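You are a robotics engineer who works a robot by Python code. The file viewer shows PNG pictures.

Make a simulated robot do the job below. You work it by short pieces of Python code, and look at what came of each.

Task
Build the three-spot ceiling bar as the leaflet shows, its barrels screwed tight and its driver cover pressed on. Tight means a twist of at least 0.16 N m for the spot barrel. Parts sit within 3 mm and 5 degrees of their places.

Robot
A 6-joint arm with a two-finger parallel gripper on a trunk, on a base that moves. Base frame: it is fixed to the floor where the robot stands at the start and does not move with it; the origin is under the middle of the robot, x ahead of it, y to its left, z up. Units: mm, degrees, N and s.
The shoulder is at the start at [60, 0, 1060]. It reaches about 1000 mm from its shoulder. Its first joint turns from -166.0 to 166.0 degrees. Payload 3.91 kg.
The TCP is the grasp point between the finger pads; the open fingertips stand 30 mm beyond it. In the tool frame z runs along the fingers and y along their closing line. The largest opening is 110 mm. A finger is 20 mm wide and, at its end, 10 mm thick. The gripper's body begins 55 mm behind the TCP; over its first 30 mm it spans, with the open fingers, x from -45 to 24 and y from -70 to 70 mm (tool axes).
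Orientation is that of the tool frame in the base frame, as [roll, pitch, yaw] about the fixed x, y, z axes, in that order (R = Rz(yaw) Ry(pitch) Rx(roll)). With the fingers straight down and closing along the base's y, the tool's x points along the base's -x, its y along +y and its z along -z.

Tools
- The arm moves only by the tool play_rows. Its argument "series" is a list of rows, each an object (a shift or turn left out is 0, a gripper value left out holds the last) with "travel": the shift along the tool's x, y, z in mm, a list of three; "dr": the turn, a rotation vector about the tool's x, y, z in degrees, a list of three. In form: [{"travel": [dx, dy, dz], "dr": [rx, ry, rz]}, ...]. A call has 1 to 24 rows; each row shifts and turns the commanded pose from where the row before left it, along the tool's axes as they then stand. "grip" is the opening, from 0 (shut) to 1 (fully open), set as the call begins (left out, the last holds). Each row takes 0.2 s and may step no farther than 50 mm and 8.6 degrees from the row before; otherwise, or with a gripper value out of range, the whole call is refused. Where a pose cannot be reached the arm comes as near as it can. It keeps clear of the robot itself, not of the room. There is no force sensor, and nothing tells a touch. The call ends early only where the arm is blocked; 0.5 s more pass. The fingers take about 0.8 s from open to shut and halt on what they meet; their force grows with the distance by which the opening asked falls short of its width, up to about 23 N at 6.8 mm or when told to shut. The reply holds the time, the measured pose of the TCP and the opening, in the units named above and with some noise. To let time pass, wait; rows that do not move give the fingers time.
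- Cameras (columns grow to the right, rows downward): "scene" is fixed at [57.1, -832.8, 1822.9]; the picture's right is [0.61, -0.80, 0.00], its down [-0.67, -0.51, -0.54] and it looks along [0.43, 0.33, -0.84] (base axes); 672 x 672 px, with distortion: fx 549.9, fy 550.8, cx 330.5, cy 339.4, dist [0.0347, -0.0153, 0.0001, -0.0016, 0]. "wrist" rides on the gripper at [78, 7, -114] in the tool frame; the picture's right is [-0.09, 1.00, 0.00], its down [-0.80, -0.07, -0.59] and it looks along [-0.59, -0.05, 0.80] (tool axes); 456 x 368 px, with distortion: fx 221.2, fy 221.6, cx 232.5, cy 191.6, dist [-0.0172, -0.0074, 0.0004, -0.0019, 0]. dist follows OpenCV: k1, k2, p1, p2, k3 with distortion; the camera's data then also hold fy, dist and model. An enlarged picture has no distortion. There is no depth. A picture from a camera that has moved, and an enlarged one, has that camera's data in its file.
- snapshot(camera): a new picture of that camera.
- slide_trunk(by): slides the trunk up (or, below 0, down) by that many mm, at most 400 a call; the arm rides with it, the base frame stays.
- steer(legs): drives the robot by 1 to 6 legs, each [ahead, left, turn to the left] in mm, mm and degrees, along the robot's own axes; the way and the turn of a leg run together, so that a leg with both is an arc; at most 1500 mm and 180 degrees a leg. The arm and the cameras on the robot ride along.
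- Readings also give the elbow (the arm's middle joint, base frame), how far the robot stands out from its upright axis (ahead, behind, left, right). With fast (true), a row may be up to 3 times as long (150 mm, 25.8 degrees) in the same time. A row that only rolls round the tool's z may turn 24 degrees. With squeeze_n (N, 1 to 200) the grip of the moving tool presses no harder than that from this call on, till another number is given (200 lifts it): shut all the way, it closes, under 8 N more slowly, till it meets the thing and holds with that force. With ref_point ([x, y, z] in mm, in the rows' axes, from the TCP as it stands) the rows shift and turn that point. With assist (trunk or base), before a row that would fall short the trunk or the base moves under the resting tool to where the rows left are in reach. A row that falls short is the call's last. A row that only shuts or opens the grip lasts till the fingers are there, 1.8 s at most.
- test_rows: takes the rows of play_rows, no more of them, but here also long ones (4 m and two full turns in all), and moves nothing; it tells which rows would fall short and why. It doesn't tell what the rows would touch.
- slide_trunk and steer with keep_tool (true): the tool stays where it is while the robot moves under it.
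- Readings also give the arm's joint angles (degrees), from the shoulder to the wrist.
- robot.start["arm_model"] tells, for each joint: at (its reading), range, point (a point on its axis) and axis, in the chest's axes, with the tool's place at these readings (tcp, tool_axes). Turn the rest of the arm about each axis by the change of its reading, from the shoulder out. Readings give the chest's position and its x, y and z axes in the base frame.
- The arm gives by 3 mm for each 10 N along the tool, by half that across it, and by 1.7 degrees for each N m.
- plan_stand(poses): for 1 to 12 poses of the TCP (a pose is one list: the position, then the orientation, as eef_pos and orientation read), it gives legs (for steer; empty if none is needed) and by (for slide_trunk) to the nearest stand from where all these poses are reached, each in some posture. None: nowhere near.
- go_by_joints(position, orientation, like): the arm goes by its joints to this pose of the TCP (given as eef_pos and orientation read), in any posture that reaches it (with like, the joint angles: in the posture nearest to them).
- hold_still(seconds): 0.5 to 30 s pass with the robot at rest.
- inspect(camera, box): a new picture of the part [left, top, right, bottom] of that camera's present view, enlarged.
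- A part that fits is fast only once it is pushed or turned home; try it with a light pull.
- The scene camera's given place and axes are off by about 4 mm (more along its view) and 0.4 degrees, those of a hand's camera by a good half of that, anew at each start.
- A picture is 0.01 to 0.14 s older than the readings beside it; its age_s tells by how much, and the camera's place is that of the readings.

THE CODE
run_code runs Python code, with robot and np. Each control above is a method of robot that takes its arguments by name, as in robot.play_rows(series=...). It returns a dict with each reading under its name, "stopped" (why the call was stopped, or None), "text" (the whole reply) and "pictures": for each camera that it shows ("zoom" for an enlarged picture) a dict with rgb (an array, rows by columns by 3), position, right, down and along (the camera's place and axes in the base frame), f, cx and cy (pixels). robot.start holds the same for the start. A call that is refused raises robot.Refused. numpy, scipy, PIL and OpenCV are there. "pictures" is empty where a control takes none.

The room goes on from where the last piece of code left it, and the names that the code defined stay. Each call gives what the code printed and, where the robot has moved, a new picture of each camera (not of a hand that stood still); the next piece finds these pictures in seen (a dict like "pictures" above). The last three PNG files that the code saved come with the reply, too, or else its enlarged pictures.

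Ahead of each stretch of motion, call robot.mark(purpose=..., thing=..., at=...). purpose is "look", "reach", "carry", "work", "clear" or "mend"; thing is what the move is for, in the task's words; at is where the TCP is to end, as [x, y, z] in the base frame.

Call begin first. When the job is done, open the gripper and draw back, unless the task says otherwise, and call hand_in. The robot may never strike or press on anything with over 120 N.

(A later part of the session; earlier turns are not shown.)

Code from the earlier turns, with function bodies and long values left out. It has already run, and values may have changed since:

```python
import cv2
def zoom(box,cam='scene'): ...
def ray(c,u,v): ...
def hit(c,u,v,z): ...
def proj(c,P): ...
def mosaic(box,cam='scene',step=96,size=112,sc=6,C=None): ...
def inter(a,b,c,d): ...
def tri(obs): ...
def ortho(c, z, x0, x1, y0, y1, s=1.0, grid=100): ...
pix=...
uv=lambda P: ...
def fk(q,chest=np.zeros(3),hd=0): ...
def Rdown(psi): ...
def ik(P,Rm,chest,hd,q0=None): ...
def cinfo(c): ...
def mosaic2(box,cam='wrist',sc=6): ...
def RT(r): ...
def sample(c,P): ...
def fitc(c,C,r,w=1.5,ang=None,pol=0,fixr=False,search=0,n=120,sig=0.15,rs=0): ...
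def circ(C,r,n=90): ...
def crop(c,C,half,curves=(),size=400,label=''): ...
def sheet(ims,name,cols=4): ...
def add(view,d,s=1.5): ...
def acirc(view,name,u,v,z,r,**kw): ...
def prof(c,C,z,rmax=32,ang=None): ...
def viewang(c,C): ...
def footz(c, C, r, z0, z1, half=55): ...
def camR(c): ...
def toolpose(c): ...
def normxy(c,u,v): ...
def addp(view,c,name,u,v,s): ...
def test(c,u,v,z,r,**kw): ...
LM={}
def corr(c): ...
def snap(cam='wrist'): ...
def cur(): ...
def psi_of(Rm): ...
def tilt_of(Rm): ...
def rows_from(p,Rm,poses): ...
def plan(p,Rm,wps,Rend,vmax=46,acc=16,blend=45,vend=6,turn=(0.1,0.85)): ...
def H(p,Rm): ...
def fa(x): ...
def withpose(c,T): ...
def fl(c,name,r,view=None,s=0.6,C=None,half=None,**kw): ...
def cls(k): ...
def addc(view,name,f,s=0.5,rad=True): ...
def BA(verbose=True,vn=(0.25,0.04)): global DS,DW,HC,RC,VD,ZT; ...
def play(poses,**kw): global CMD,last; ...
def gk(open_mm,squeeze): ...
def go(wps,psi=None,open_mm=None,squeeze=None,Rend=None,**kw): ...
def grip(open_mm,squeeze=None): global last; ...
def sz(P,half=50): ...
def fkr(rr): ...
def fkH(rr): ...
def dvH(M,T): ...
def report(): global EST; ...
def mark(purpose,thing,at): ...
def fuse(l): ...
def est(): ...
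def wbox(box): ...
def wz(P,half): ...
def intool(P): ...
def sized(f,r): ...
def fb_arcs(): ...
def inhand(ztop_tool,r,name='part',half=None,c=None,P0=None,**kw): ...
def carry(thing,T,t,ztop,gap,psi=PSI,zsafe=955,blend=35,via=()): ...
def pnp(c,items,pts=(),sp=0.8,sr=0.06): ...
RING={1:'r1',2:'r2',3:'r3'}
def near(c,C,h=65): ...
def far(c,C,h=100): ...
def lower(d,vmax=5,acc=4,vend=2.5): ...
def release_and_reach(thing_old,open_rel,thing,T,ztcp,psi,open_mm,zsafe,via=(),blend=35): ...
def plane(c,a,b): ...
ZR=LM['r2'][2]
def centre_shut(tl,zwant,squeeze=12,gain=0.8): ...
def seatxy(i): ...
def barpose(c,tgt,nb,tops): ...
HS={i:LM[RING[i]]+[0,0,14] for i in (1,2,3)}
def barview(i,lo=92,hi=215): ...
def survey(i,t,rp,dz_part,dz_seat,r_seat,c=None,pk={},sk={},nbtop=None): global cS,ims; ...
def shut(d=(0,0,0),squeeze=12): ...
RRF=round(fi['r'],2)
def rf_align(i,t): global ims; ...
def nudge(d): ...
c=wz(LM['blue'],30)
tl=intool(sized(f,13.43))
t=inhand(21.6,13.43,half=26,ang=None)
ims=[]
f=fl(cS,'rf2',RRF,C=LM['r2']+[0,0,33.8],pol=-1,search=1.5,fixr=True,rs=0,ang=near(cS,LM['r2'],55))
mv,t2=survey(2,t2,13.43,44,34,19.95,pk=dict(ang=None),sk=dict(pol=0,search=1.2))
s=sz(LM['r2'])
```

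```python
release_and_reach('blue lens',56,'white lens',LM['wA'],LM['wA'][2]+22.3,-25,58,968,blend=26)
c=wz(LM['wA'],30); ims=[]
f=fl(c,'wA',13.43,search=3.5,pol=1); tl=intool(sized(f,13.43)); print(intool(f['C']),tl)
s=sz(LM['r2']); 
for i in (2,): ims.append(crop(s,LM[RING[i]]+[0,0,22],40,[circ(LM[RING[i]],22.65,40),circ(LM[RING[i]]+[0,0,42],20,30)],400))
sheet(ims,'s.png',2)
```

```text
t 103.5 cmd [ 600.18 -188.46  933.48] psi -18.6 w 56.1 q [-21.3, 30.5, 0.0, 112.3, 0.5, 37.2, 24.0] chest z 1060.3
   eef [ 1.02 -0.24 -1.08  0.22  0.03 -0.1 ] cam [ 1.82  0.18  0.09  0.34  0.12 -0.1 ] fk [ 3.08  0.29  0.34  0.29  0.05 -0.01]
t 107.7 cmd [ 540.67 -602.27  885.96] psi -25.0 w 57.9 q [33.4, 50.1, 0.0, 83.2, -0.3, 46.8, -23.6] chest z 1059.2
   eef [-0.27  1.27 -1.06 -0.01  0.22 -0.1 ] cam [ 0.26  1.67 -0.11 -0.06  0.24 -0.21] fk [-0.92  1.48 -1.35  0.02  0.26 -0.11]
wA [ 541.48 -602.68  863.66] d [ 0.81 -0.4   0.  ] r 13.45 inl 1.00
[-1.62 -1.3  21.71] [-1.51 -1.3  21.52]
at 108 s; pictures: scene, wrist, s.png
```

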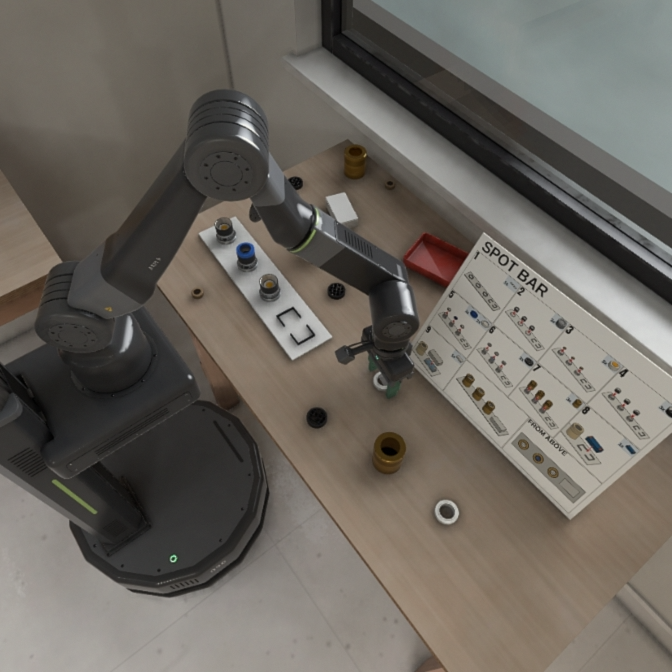

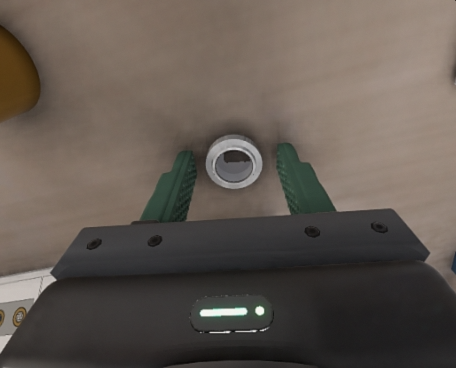

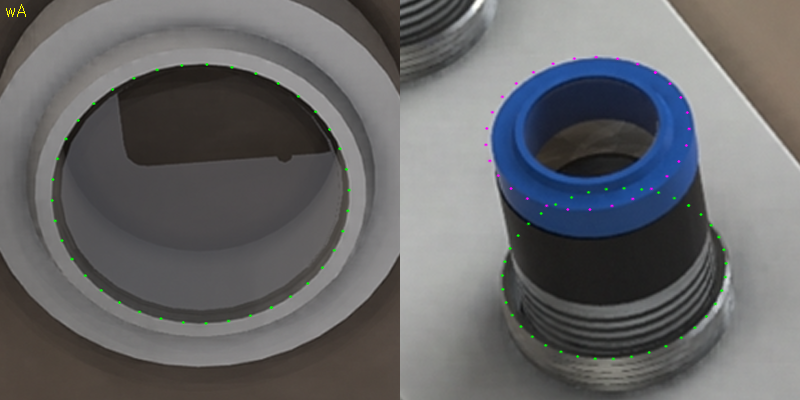

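```python
centre_shut(tl,21.6,squeeze=12)
ims=[]
t=inhand(21.6,13.43,half=26,ang=None,pol=1)
carry('white lens',HS[1]+[0,0.6,0],t,ZR+44,7,zsafe=972,blend=24)
mv,t2=survey(1,t,13.43,44,33.8,19.95,pk=dict(ang=None,pol=1),sk=dict(pol=0,search=1.5))
sheet([crop(cS,LM['r1']+[0,0,38],30,[circ(LM['r1']+[0.05,1.2,33.8],RRF,50)],700)],'s2.png',1)
```

```text
t 109.2 cmd [ 541.32 -603.72  886.04] psi -25.0 w 38.7 q [33.6, 50.2, 0.0, 82.7, -0.2, 47.3, -23.8] chest z 1059.2
   eef [-0.62  1.02  0.16  0.13  0.27 -0.  ] cam [-0.01  0.93  0.52  0.13  0.21 -0.18] fk [-1.56  0.5  -0.46  0.14  0.27 -0.18]
part [ 540.71 -602.46  864.78] d [-0.2   0.23  0.  ] r 13.34 inl 1.00
  in hand [-0.24  0.09 22.51]  at assumed z [ 0.28  0.13 21.6 ]
t 113.4 cmd [632.7  -91.7  940.88] psi -18.6 w 38.7 q [-35.3, 32.3, 0.0, 106.5, 0.2, 41.2, 38.4] chest z 1059.4
   eef [-2.6   2.7   0.62  0.06  0.19 -0.1 ] cam [-2.13  1.78  0.31  0.07  0.14 -0.27] fk [-1.75  2.39 -0.37  0.1   0.07 -0.17]
r1 [632.19 -92.32 867.36] d [-0.77 -0.03  0.  ] r 22.65 inl 1.00
r2 [ 600.19 -187.43  867.37] d [-0.93 -0.37  0.  ] r 22.65 inl 0.89
part [630.63 -89.44 918.83] d [ 0.09 -0.02  0.  ] r 13.44 inl 1.00
  in hand [-0.29  0.1  22.43]  at assumed z [-0.33  0.1  22.51]
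  pnp [ 0.98 -0.05 -0.79  0.   -0.    0.04] cost 2.2 hand-cmd [-1.39  2.19 -0.32  0.08  0.13 -0.14]
seat [633.9  -90.66 901.16] d [0.94 1.63 0.  ] r 19.95 inl 0.68
PART-collar [-1.39  2.82 50.76] SEAT-collar [ 0.94  1.63 33.8 ] MOVE [ 2.34 -1.19 -6.76]
at 113 s; pictures: scene, wrist, s.png, s2.png
```

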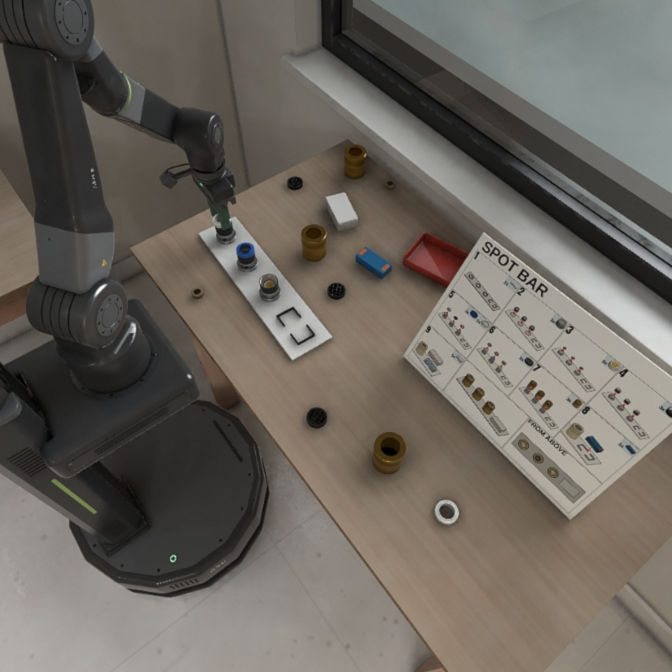

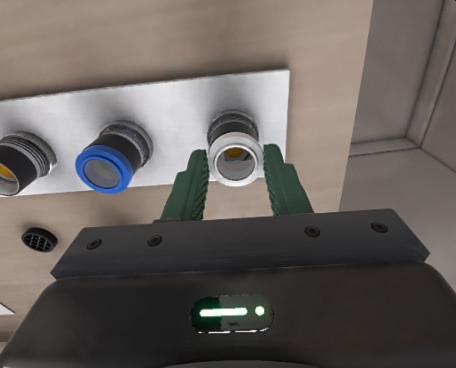

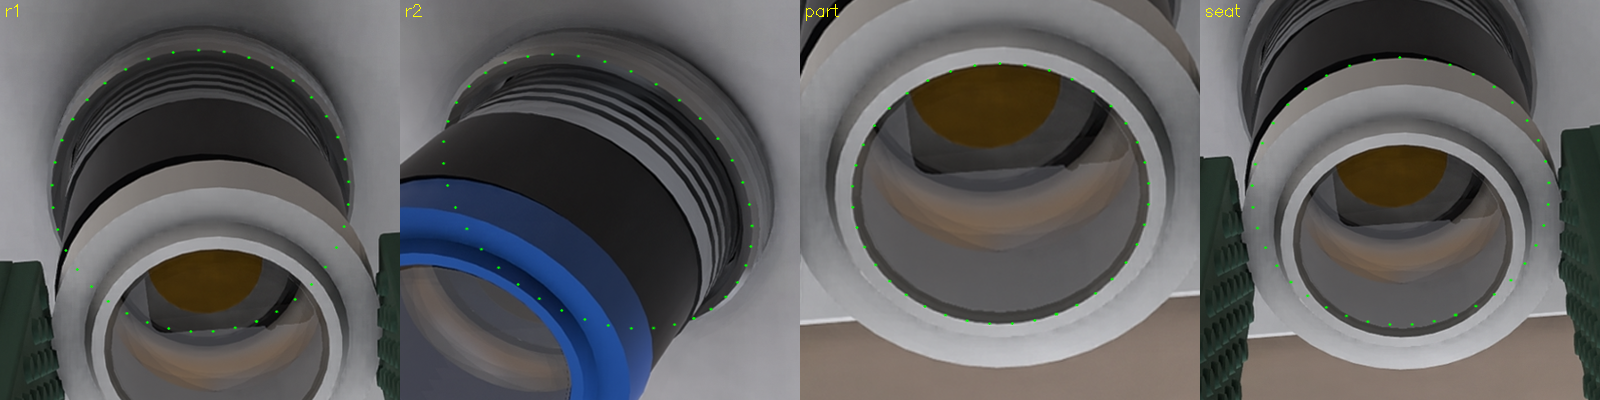

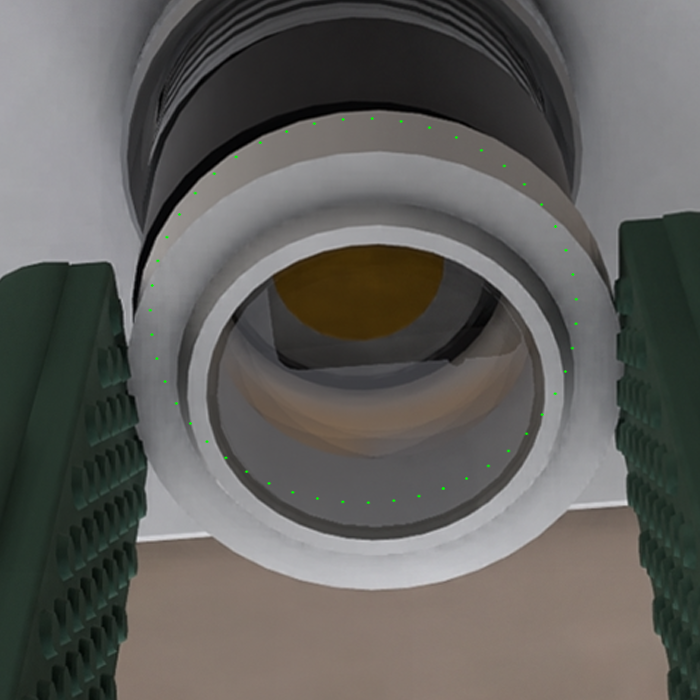

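```python
lower([1.0,-1.4,-7.2],vmax=3,acc=3,vend=2)
mv,t2=survey(1,t2,13.43,44,33.8,None,pk=dict(ang=None,pol=1))
s=sz(LM['r1']); sheet([crop(s,LM['r1']+[0,0,25],36,[],600),crop(cS,LM['r1']+[0,0,38],30,[],600)],'s2.png',2)
```

```text
t 114.3 cmd [633.7  -93.1  933.68] psi -18.6 w 38.7 q [-34.9, 33.3, 0.0, 106.5, 0.1, 40.3, 38.0] chest z 1059.4
   eef [-1.6   2.1   0.72  0.06  0.19 -0.1 ] cam [-0.88  1.95  2.05 -0.04  0.15 -0.11] fk [-1.09  1.25  0.13  0.    0.14 -0.09]
r1 [632.81 -91.56 867.36] d [-0.15  0.72  0.  ] r 22.65 inl 1.00
r2 [ 600.91 -186.9   867.37] d [-0.21  0.16  0.  ] r 22.65 inl 0.88
part [632.7  -91.07 912.63] d [ 0. -0.  0.] r 13.43 inl 1.00
  in hand [-0.3   0.1  22.45]  at assumed z [-0.29  0.1  22.43]
  pnp [ 0.44 -0.84 -1.17  0.01 -0.01 -0.02] cost 2.2 hand-cmd [-0.8   1.18  0.22  0.02  0.16 -0.12]
PART-collar [ 0.2   0.38 44.08] SEAT-collar [ 0.   0.  33.8] MOVE [-0.2  -0.38 -0.08]
at 114 s; pictures: scene, wrist, s.png, s2.png
```

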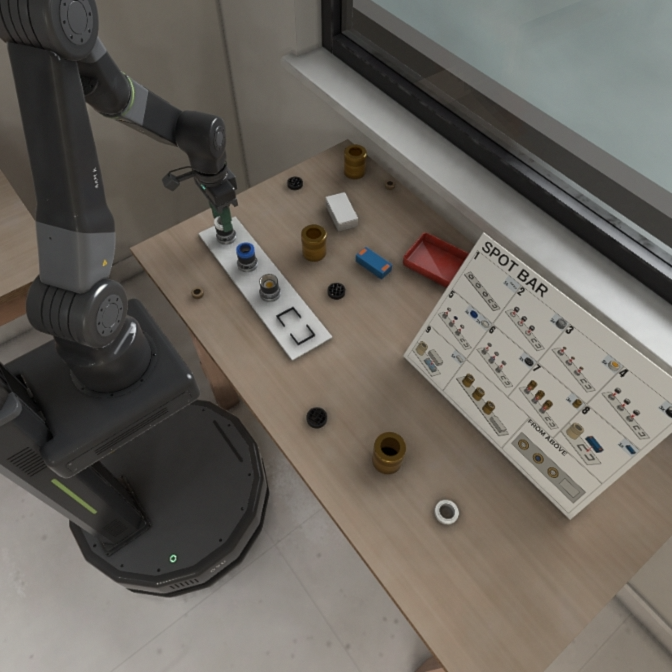

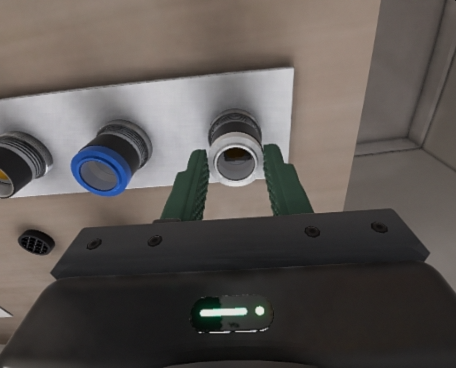

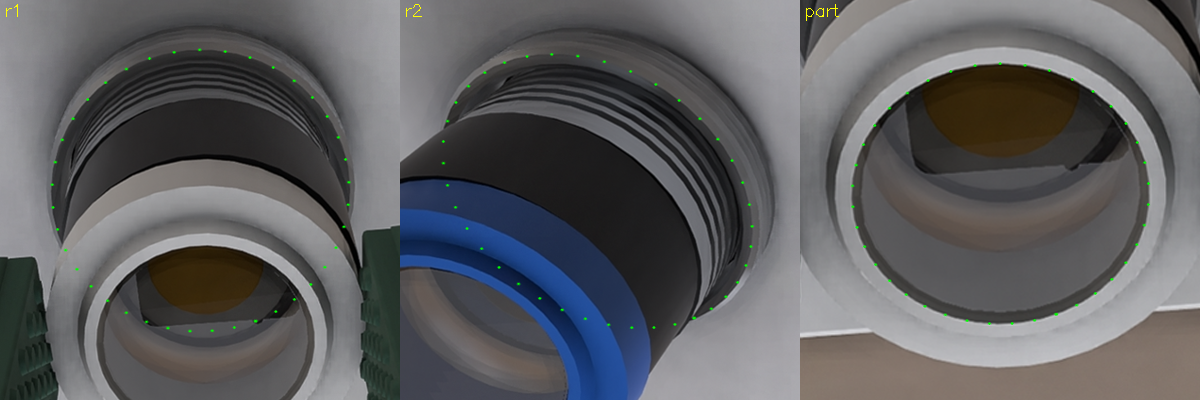

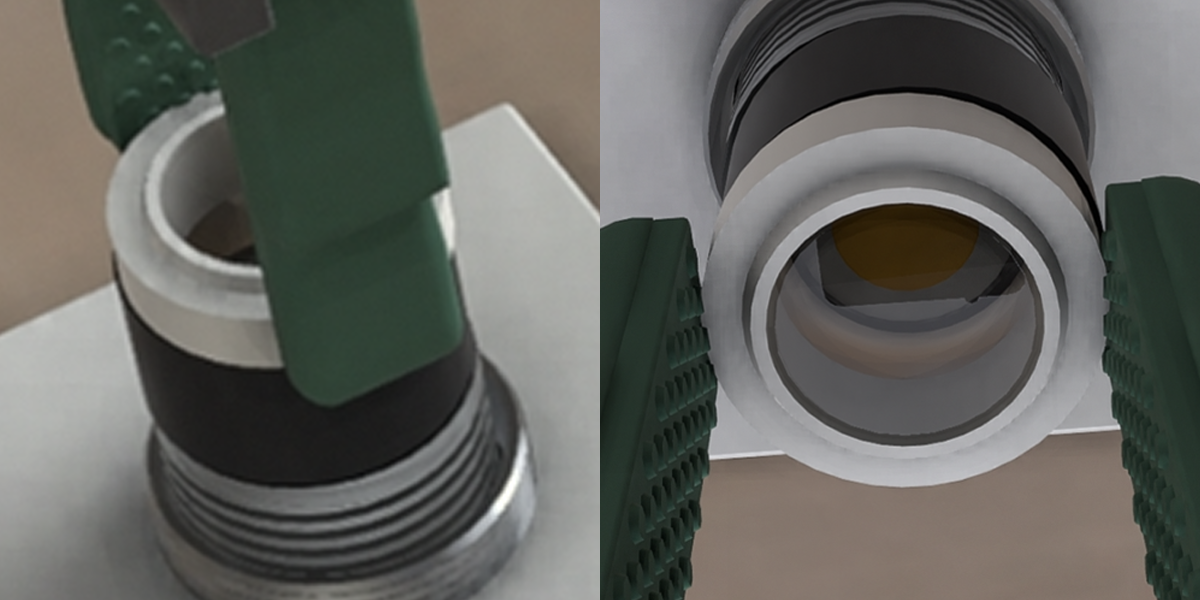

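```python
release_and_reach('white lens',56,'white lens',LM['wB'],LM['wB'][2]+23.3,-45,58,972,blend=26)
c=wz(LM['wB'],30); ims=[]
f=fl(c,'wB',13.43,search=3.5,pol=1); tl=intool(sized(f,13.43)); print(intool(f['C']),tl)
s=sz(LM['r1']); 
for i in (1,): ims.append(crop(s,LM[RING[i]]+[0,0,22],40,[circ(LM[RING[i]],22.65,40),circ(LM[RING[i]]+[0,0,42],20,30)],400))
sheet(ims,'s.png',2)
```

```text
t 115.0 cmd [633.7  -93.1  933.68] psi -18.6 w 56.0 q [-34.9, 33.4, 0.0, 106.5, 0.1, 40.3, 38.0] chest z 1059.4
   eef [-1.3   0.9  -1.18  0.    0.32 -0.1 ] cam [-1.13 -0.09 -0.2  -0.04  0.19 -0.23] fk [-1.3   1.18 -0.54 -0.03  0.24 -0.09]
t 120.7 cmd [ 395.37 -833.49  886.96] psi -45.0 w 57.9 q [56.3, 65.9, 0.0, 47.2, -0.3, 66.8, -26.8] chest z 1059.6
   eef [-0.47  0.89 -0.76 -0.    0.28  0.1 ] cam [-0.16 -1.33  0.98 -0.02  0.31  0.02] fk [-1.36  0.35  0.39 -0.04  0.23  0.1 ]
wB [ 395.63 -835.35  863.66] d [ 0.25 -1.86  0.  ] r 13.42 inl 1.00
[-1.64 -0.67 23.41] [-1.7  -0.68 23.52]
at 121 s; pictures: scene, wrist, s.png
```

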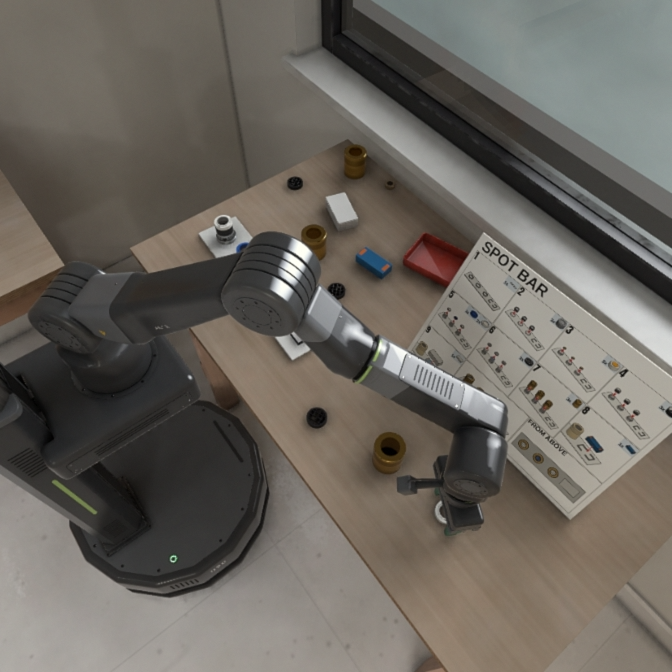

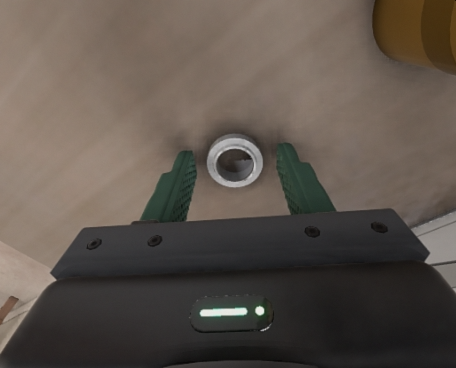

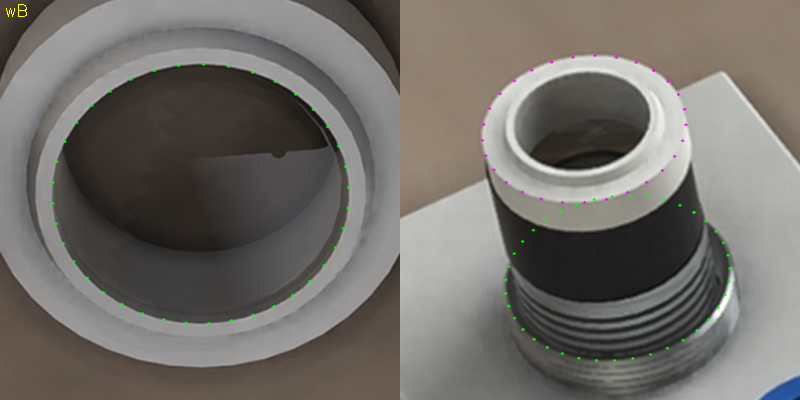

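```python
centre_shut(tl,21.6,squeeze=12)
ims=[]
t=inhand(21.6,13.43,half=26,ang=None,pol=1)
carry('white lens',HS[3]+[0.2,-0.8,0],t,ZR+44,8,zsafe=972,blend=24)
mv,t2=survey(3,t,13.43,44,33.8,None,pk=dict(ang=None,pol=1))
sheet([crop(cS,LM['r3']+[0,0,38],30,[circ(LM['r3']+[0.34,-0.66,33.8],19.95,50)],600)],'s2.png',1)
```

```text
t 122.2 cmd [ 395.96 -834.83  885.04] psi -45.0 w 38.8 q [56.3, 66.3, 0.0, 46.7, -0.2, 66.9, -26.8] chest z 1059.6
   eef [-0.66 -0.57 -0.64 -0.    0.14  0.1 ] cam [-0.27 -0.32  0.64  0.1   0.24  0.05] fk [-1.08 -0.02  0.13 -0.01  0.14  0.06]
part [ 395.42 -835.21  863.44] d [-0.01  0.06  0.  ] r 13.41 inl 1.00
  in hand [-0.04  0.03 21.76]  at assumed z [ 0.05  0.03 21.6 ]
t 126.9 cmd [ 569.41 -282.65  941.13] psi -18.6 w 38.8 q [-6.0, 28.7, 0.0, 114.0, 0.0, 37.5, 9.1] chest z 1060.0
   eef [ 0.39  1.05 -1.93 -0.13  0.25  0.1 ] cam [ 0.17  1.82 -1.45  0.04  0.16  0.02] fk [-0.18  1.72 -1.64  0.05  0.21 -0.02]
r2 [ 600.39 -187.69  867.37] d [-0.73 -0.62  0.  ] r 22.65 inl 1.00
r3 [ 568.68 -282.51  867.38] d [-0.59 -0.67  0.  ] r 22.65 inl 1.00
part [ 569.67 -281.23  917.68] d [ 0.01 -0.02  0.  ] r 13.42 inl 1.00
  in hand [-0.12  0.01 21.87]  at assumed z [-0.06  0.01 21.76]
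  pnp [ 0.59  0.65  0.    0.01 -0.01 -0.06] cost 2.0 hand-cmd [ 0.87  2.08 -1.69  0.    0.2  -0.03]
PART-collar [ 1.06  1.24 50.2 ] SEAT-collar [ 0.   0.  33.8] MOVE [-1.06 -1.24 -6.2 ]
at 127 s; pictures: scene, wrist, s.png, s2.png
```

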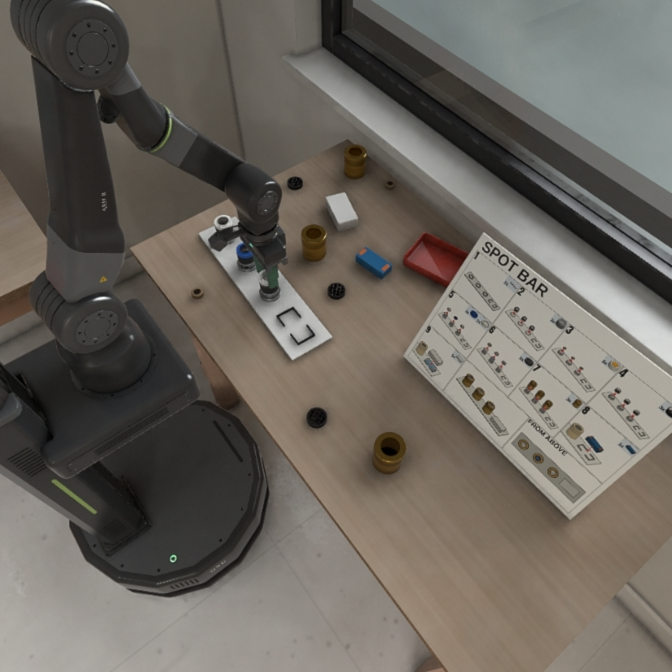

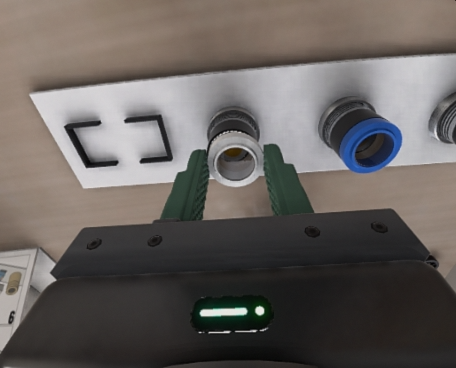

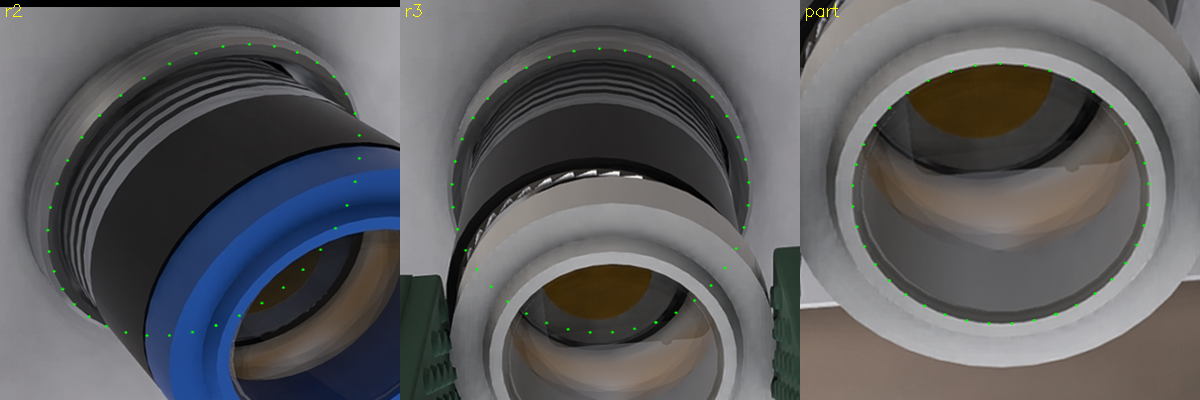

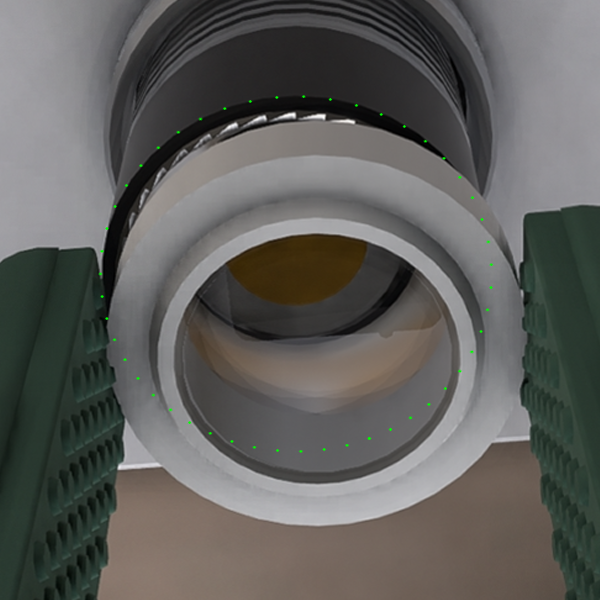

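```python
lower([-0.55,-0.85,-7.4],vmax=3,acc=3,vend=2)
mv,t2=survey(3,t2,13.43,44,33.8,None,pk=dict(ang=None,pol=1))
s=sz(LM['r3']); sheet([crop(s,LM['r3']+[0,0,25],36,[],600),crop(cS,LM['r3']+[0,0,38],30,[],600)],'s2.png',2)
# heading of the bars of each grid, from the scene pictures
for k in ('gA','gB','gC'):
    c=corr(pix[k][0]); C=LM[k]; n=200; xs=np.linspace(-15,15,n); X,Y=np.meshgrid(xs,xs)
    im,_=sample(c,np.stack([C[0]+X,C[1]+Y,C[2]+0*X],-1)); g=im.mean(2); m=np.hypot(X,Y)<14; g=(g-g[m].mean())*m
    best=[]
    for a in np.arange(0,90,.5):
        sc=0
        for b in (a,a+90):
            d=X*np.cos(np.radians(b))+Y*np.sin(np.radians(b)); h=np.bincount(((d+22)*4).astype(int).ravel(),g.ravel(),180); sc+=(h**2).sum()
        best.append(sc)
    print(k,C,np.argmax(best)*.5)
```

```text
t 127.7 cmd [ 568.86 -283.5   933.73] psi -18.6 w 38.8 q [-5.8, 29.6, 0.0, 114.3, -0.2, 36.3, 9.0] chest z 1060.0
   eef [-0.66  1.5   0.77 -0.16  0.16  0.1 ] cam [-0.94  0.7  -0.58 -0.11  0.25 -0.12] fk [-0.43  1.06 -0.36 -0.07  0.23  0.05]
r2 [ 600.11 -187.02  867.37] d [-1.    0.05  0.  ] r 22.65 inl 1.00
r3 [ 568.3  -282.11  867.38] d [-0.96 -0.27  0.  ] r 22.65 inl 1.00
part [ 568.1  -282.49  911.96] d [ 0.   -0.01  0.  ] r 13.44 inl 1.00
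  in hand [-0.09  0.   21.81]  at assumed z [-0.13  0.   21.87]
  pnp [ 1.13  0.18 -0.63  0.01 -0.01 -0.08] cost 2.6 hand-cmd [ 0.33  1.28 -0.53 -0.1   0.21 -0.07]
PART-collar [-0.06 -0.45 44.01] SEAT-collar [ 0.   0.  33.8] MOVE [ 0.06  0.45 -0.01]
gA [ 874.77 -101.88  860.68] 16.0
gB [ 664.38 -392.11  860.68] 29.5
gC [ 398.95 -545.3   860.68] 6.5
at 128 s; pictures: scene, wrist, s.png, s2.png
```

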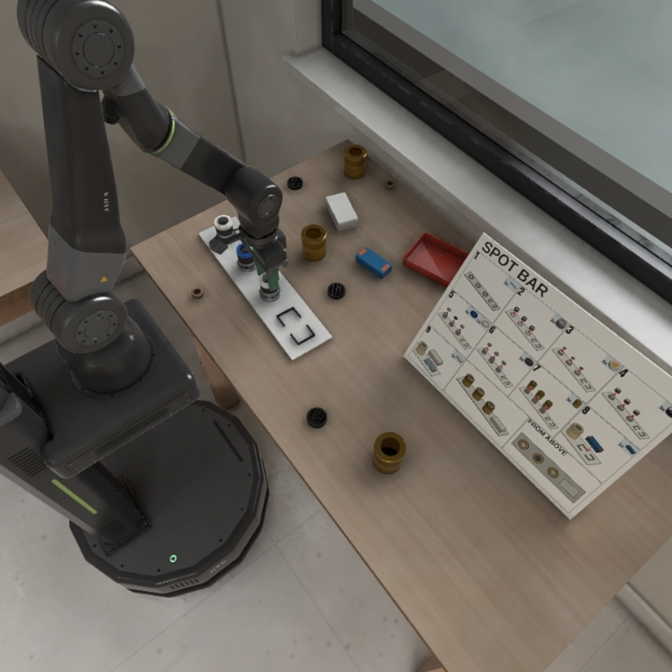

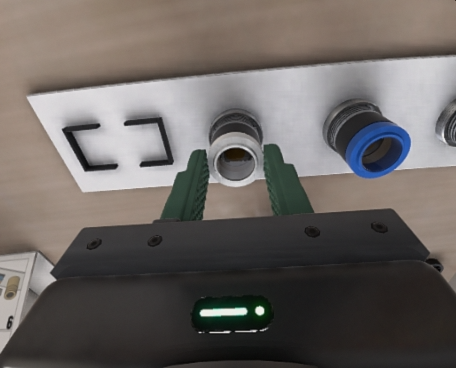

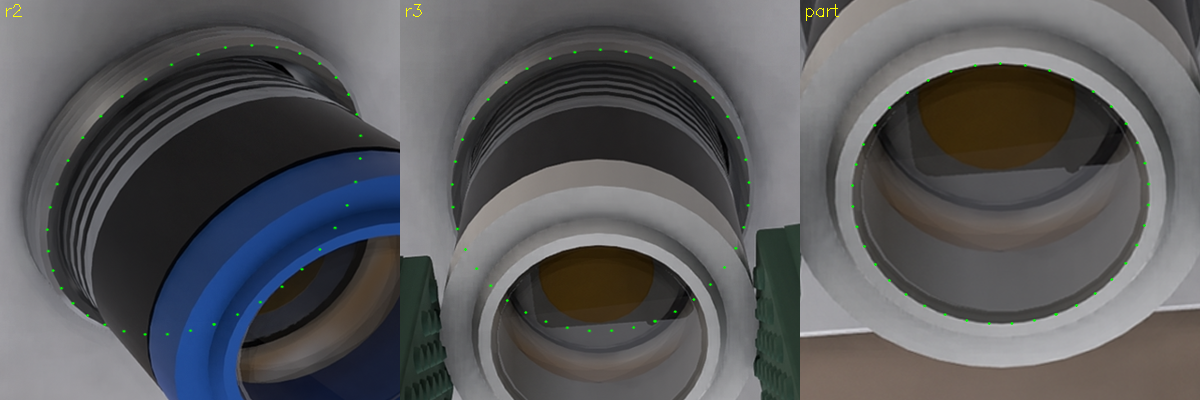

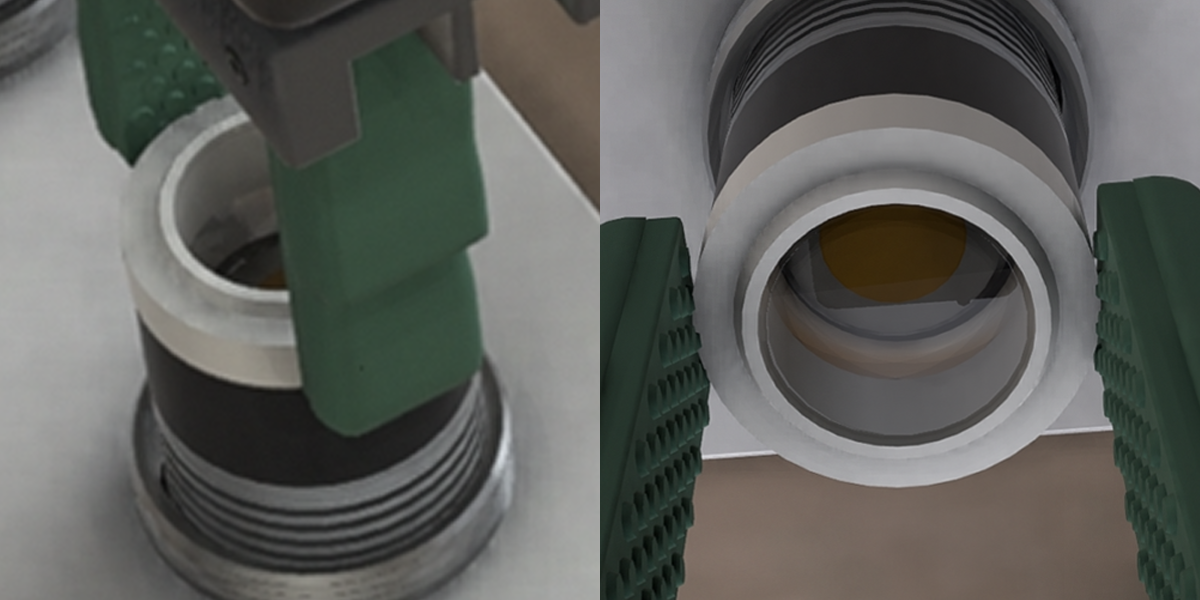

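```python
def gridang(c,C):
    n=300; xs=np.linspace(-15,15,n); X,Y=np.meshgrid(xs,xs)
    im,_=sample(c,np.stack([C[0]+X,C[1]+Y,C[2]+0*X],-1)); g=im.mean(2); m=np.hypot(X,Y)<14; g=(g-cv2.GaussianBlur(g,(0,0),12))*m
    best=[]
    for a in np.arange(0,90,.25):
        sc=0
        for b in (a,a+90):
            d=X*np.cos(np.radians(b))+Y*np.sin(np.radians(b)); h=np.bincount(((d+22)*4).astype(int).ravel(),g.ravel(),180); sc+=(h**2).sum()
        best.append(sc)
    return np.argmax(best)*.25
release_and_reach('white lens',56,'grid',LM['gC'],LM['gC'][2]+23,6.5,58,968,blend=26)
c=wz(LM['gC'],30); ims=[]
f=fl(c,'gC',16.5,search=3.5,pol=1); tl=intool(sized(f,16.5)); print(intool(f['C']),tl,'bars',gridang(c,f['C']))
s=sz(LM['r3']); 
for i in (3,): ims.append(crop(s,LM[RING[i]]+[0,0,22],40,[circ(LM[RING[i]],22.65,40),circ(LM[RING[i]]+[0,0,42],20,30)],400))
ims.append((255*(crop(c,f['C'],26,[],400)/255.)**.6).astype(np.uint8))
sheet(ims,'s.png',3)
```

```text
t 128.6 cmd [ 568.86 -283.5   933.73] psi -18.6 w 56.0 q [-5.8, 29.6, 0.0, 114.3, -0.2, 36.2, 9.0] chest z 1060.0
   eef [ 0.14  0.9  -1.53 -0.13  0.25  0.1 ] cam [ 0.67  1.08 -1.64 -0.07  0.12 -0.05] fk [ 0.02  1.   -0.38 -0.08  0.14  0.05]
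t 132.0 cmd [ 398.95 -545.3   883.68] psi 6.5 w 58.1 q [43.7, 41.6, 0.0, 103.9, -0.2, 34.6, -65.7] chest z 1059.4
   eef [-0.85 -2.2  -1.18  0.08  0.21  0.2 ] cam [-1.18 -2.54 -0.45  0.14  0.2  -0.07] fk [-2.06 -1.6   0.18  0.11  0.15  0.15]
gC [ 398.1  -546.38  860.68] d [-0.85 -1.07  0.  ] r 16.39 inl 0.94
[-0.38  1.22 22.19] [-0.91  1.19 23.11] bars 6.75
at 132 s; pictures: scene, wrist, s.png
```

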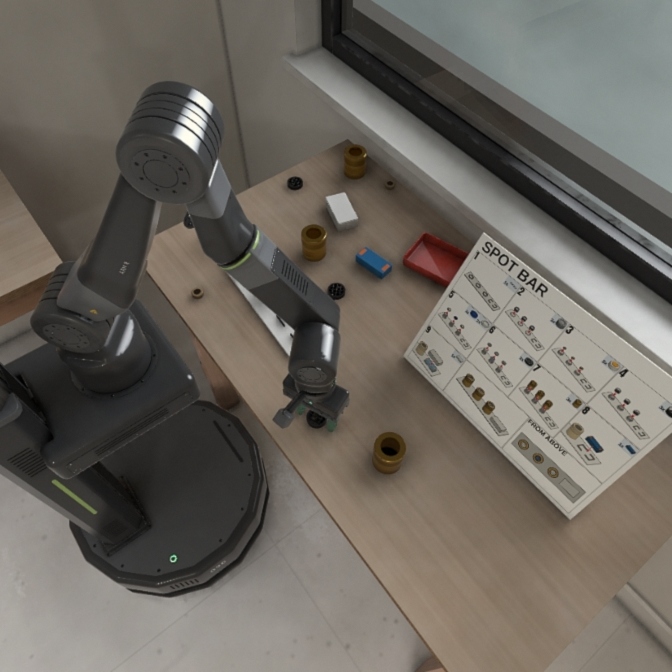

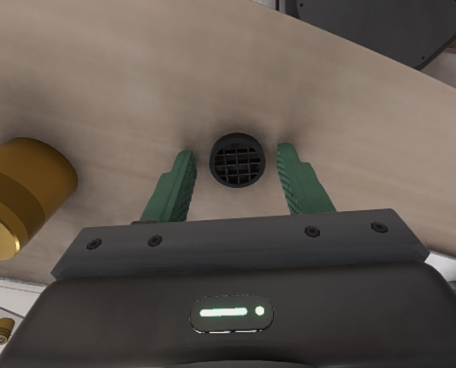

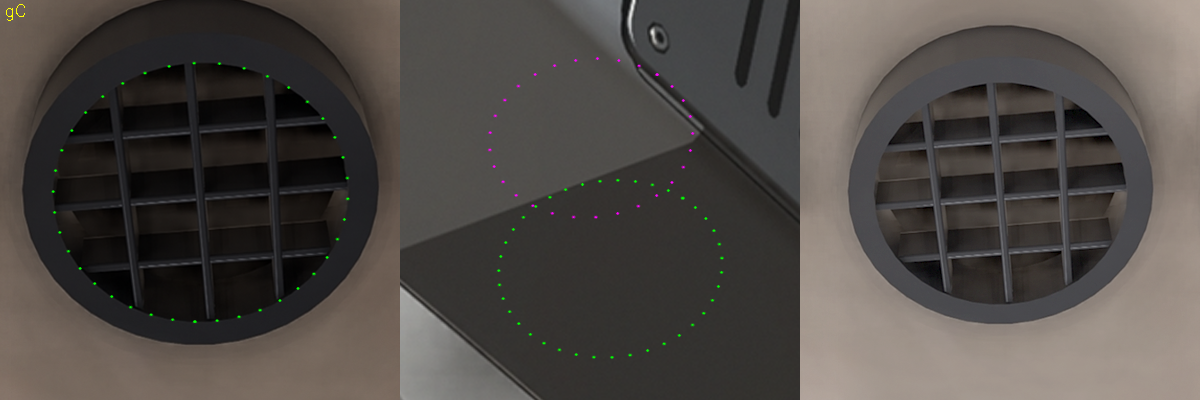

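```python
tl=(intool(f['C'])+tl)/2
centre_shut(tl,22.3,squeeze=12)
ims=[]
t=inhand(22.3,16.45,half=26,ang=None,pol=1)
carry('grid',HS[3]+[0,-0.5,0],t,ZR+51.8,7,zsafe=972,blend=22)
mv,t2=survey(3,t,16.45,51.8,41.8,19.95,pk=dict(ang=None,pol=0),sk=dict(pol=0,search=1.2))
print('bars',gridang(cS,(cS['tool']@np.r_[t2,1])[:3])-90)
sheet([crop(cS,LM['r3']+[0,0,48],30,[circ(LM['r3']+[-0.06,-0.45,41.8],19.95,50)],600)],'s2.png',1)
```

```text
t 133.6 cmd [ 399.35 -544.29  883.34] psi 6.5 w 39.1 q [43.5, 41.6, 0.0, 104.2, 0.0, 34.3, -65.7] chest z 1059.4
   eef [-0.85 -0.71  0.26 -0.   -0.    0.1 ] cam [ 0.01 -1.42  0.9   0.11  0.05 -0.  ] fk [-1.73 -0.24 -0.45  0.16  0.05  0.18]
part [ 398.81 -545.26  861.62] d [-0.11  0.06  0.  ] r 16.44 inl 0.88
  in hand [ 0.07  0.07 22.35]  at assumed z [ 0.1   0.07 22.3 ]
t 137.0 cmd [ 569.31 -282.43  948.52] psi -18.6 w 39.1 q [-5.4, 27.1, 0.0, 113.6, 0.3, 39.3, 8.3] chest z 1060.5
   eef [-1.21 -1.37  0.88  0.13  0.06  0.1 ] cam [-1.6  -0.94  1.86  0.2   0.01 -0.11] fk [-1.41 -1.65  2.05  0.2  -0.02 -0.05]
r2 [ 600.59 -187.65  867.37] d [-0.53 -0.59  0.  ] r 22.65 inl 1.00
r3 [ 568.73 -282.61  867.38] d [-0.54 -0.77  0.  ] r 22.65 inl 1.00
part [ 567.95 -283.47  927.54] d [ 0.1  -0.04  0.  ] r 16.44 inl 0.92
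  in hand [-0.06  0.06 22.39]  at assumed z [-0.03  0.06 22.35]
  pnp [ 0.63  0.71 -0.4   0.01 -0.   -0.03] cost 1.6 hand-cmd [-0.78 -0.44  0.97  0.18  0.02 -0.05]
seat [ 569.12 -282.95  909.18] d [-0.14 -1.1   0.  ] r 19.95 inl 1.00
PART-collar [-0.67 -0.92 59.72] SEAT-collar [-0.14 -1.1  41.8 ] MOVE [ 0.52 -0.18 -7.92]
bars -18.5
at 137 s; pictures: scene, wrist, s.png, s2.png
```

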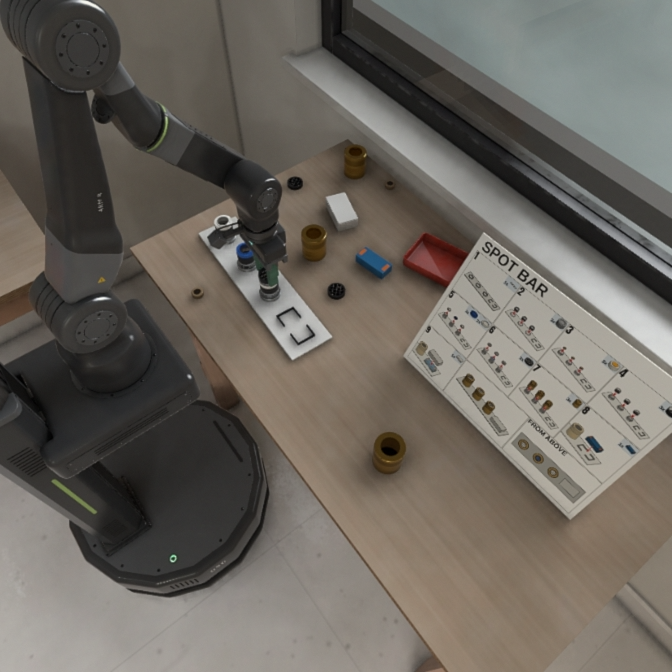

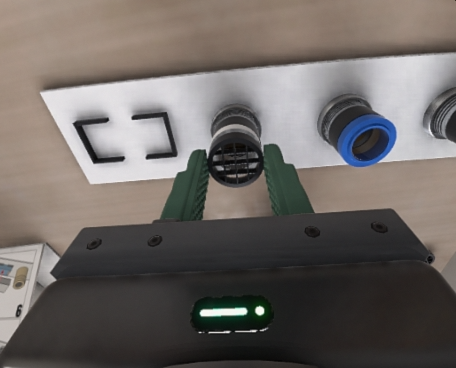

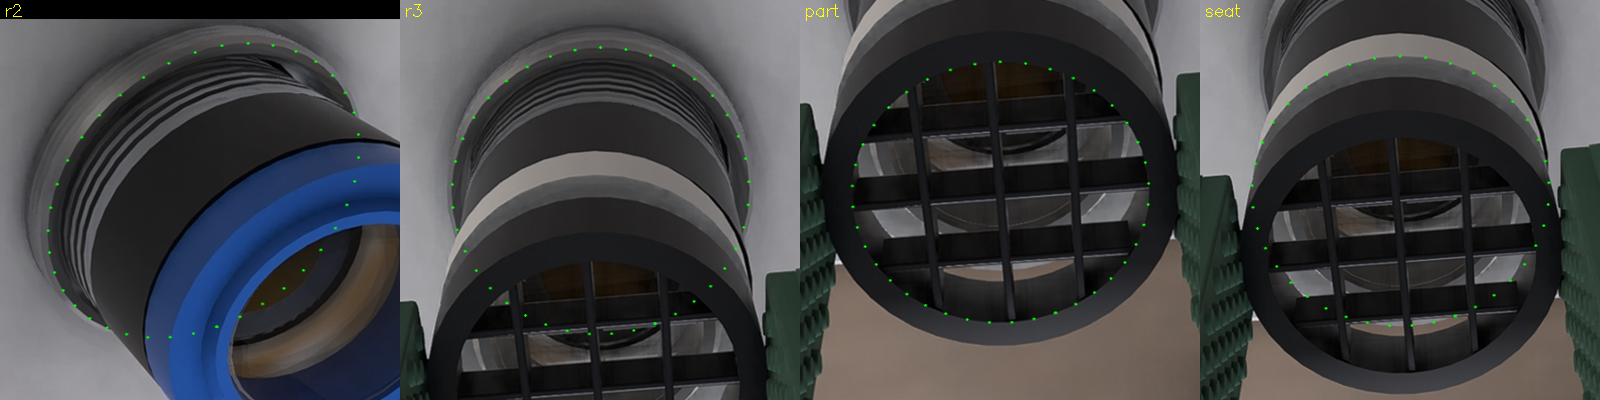

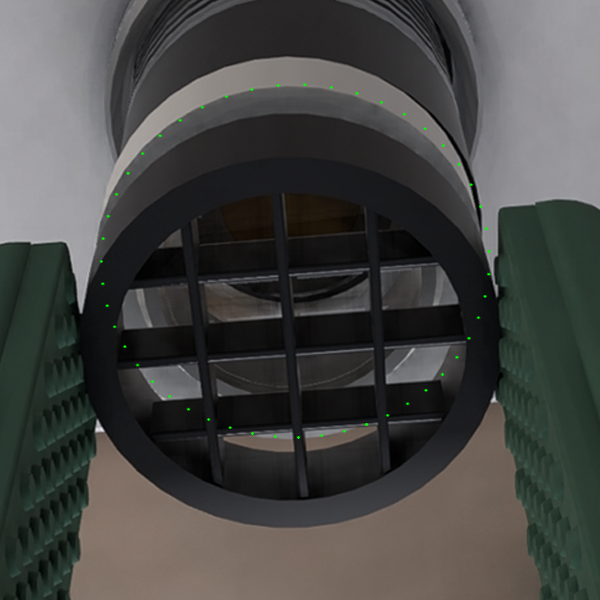

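```python
lower([0.35,0.15,-8.1],vmax=3.5,acc=3,vend=2)
mv,t2=survey(3,t2,16.45,51.8,41.8,None,pk=dict(ang=None,pol=0))
s=sz(LM['r3']); sheet([crop(s,LM['r3']+[0,0,30],38,[],600),crop(cS,LM['r3']+[0,0,46],30,[],600)],'s2.png',2)
```

```text
t 137.8 cmd [ 569.66 -282.28  940.42] psi -18.6 w 39.1 q [-5.7, 28.2, 0.0, 113.9, 0.1, 37.8, 8.7] chest z 1060.6
   eef [-1.26  0.38  2.28  0.    0.    0.1 ] cam [-1.23  0.4   3.5   0.05  0.05 -0.12] fk [-0.73 -0.67  2.98  0.06 -0.11  0.  ]
r2 [ 600.3  -186.57  867.37] d [-0.82  0.49  0.  ] r 22.65 inl 1.00
r3 [ 568.37 -281.73  867.38] d [-0.89  0.11  0.  ] r 22.65 inl 1.00
part [ 568.5  -281.85  920.92] d [ 0.   -0.01  0.  ] r 16.45 inl 0.90
  in hand [-0.04  0.05 22.36]  at assumed z [-0.06  0.05 22.39]
  pnp [ 1.1  -0.21 -0.89  0.   -0.01 -0.04] cost 2.3 hand-cmd [-0.14  0.18  2.    0.04 -0.02 -0.05]
PART-collar [ 0.32 -0.21 52.68] SEAT-collar [ 0.   0.  41.8] MOVE [-0.32  0.21 -0.88]
at 138 s; pictures: scene, wrist, s.png, s2.png
```

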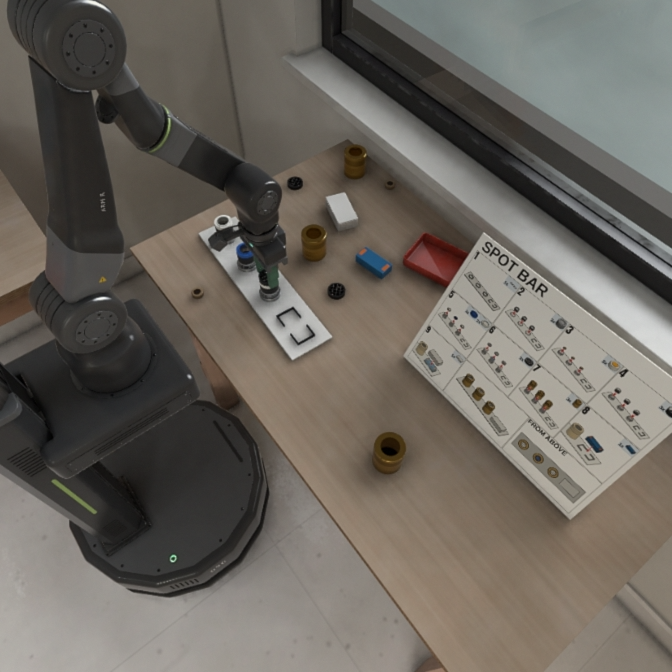

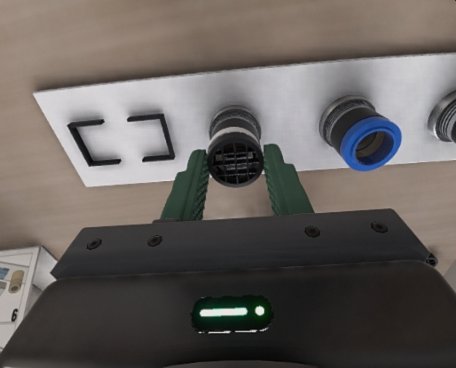

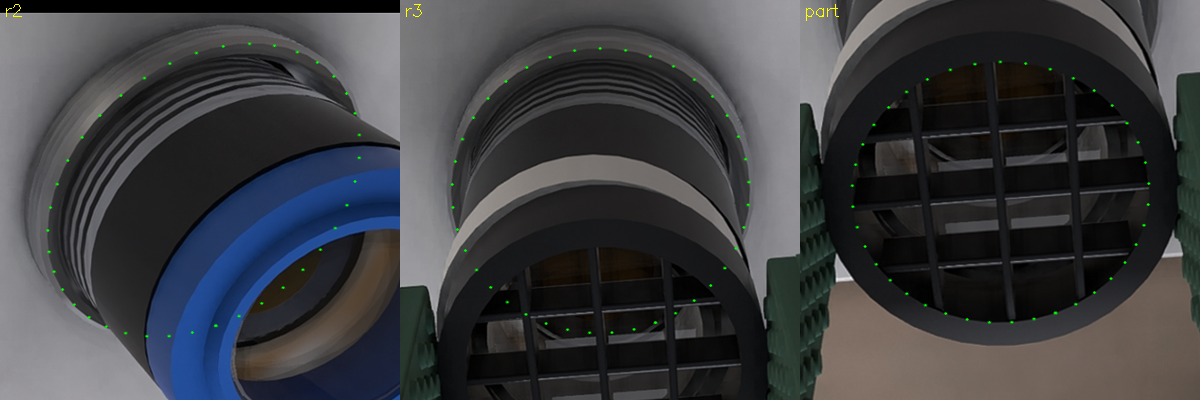

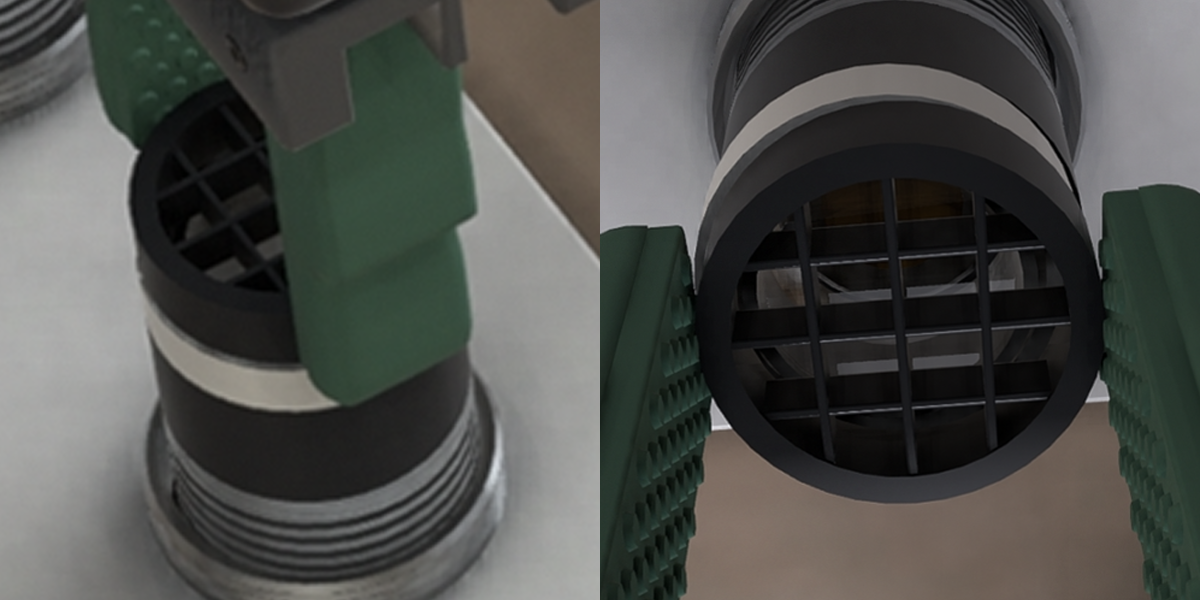

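```python
nudge([-0.2,-0.45,-1.0])
mv,t2=survey(3,t2,16.45,51.8,41.8,None,pk=dict(ang=None,pol=0))
s=sz(LM['r3']); sheet([crop(s,LM['r3']+[0,0,30],38,[],600),crop(cS,LM['r3']+[0,0,46],30,[],600)],'s2.png',2)
```

```text
t 138.5 cmd [ 569.46 -282.73  939.42] psi -18.6 w 39.1 q [-5.6, 28.2, 0.0, 113.8, 0.2, 37.9, 8.5] chest z 1060.6
   eef [-1.06  0.73  3.28  0.    0.    0.1 ] cam [-1.03  0.64  4.44  0.13  0.06 -0.09] fk [-0.33 -0.45  4.3   0.1  -0.12  0.03]
r2 [ 600.34 -186.63  867.37] d [-0.78  0.43  0.  ] r 22.65 inl 1.00
r3 [ 568.36 -281.82  867.38] d [-0.9   0.02  0.  ] r 22.65 inl 1.00
part [ 568.48 -281.97  920.92] d [0.   0.01 0.  ] r 16.45 inl 0.88
  in hand [-0.06  0.06 22.38]  at assumed z [-0.04  0.06 22.36]
  pnp [ 1.13 -0.13 -0.98 -0.   -0.   -0.03] cost 2.3 hand-cmd [ 0.09  0.56  2.88  0.08 -0.02 -0.02]
PART-collar [ 0.37 -0.26 52.54] SEAT-collar [ 0.   0.  41.8] MOVE [-0.37  0.26 -0.74]
at 138 s; pictures: scene, wrist, s.png, s2.png
```

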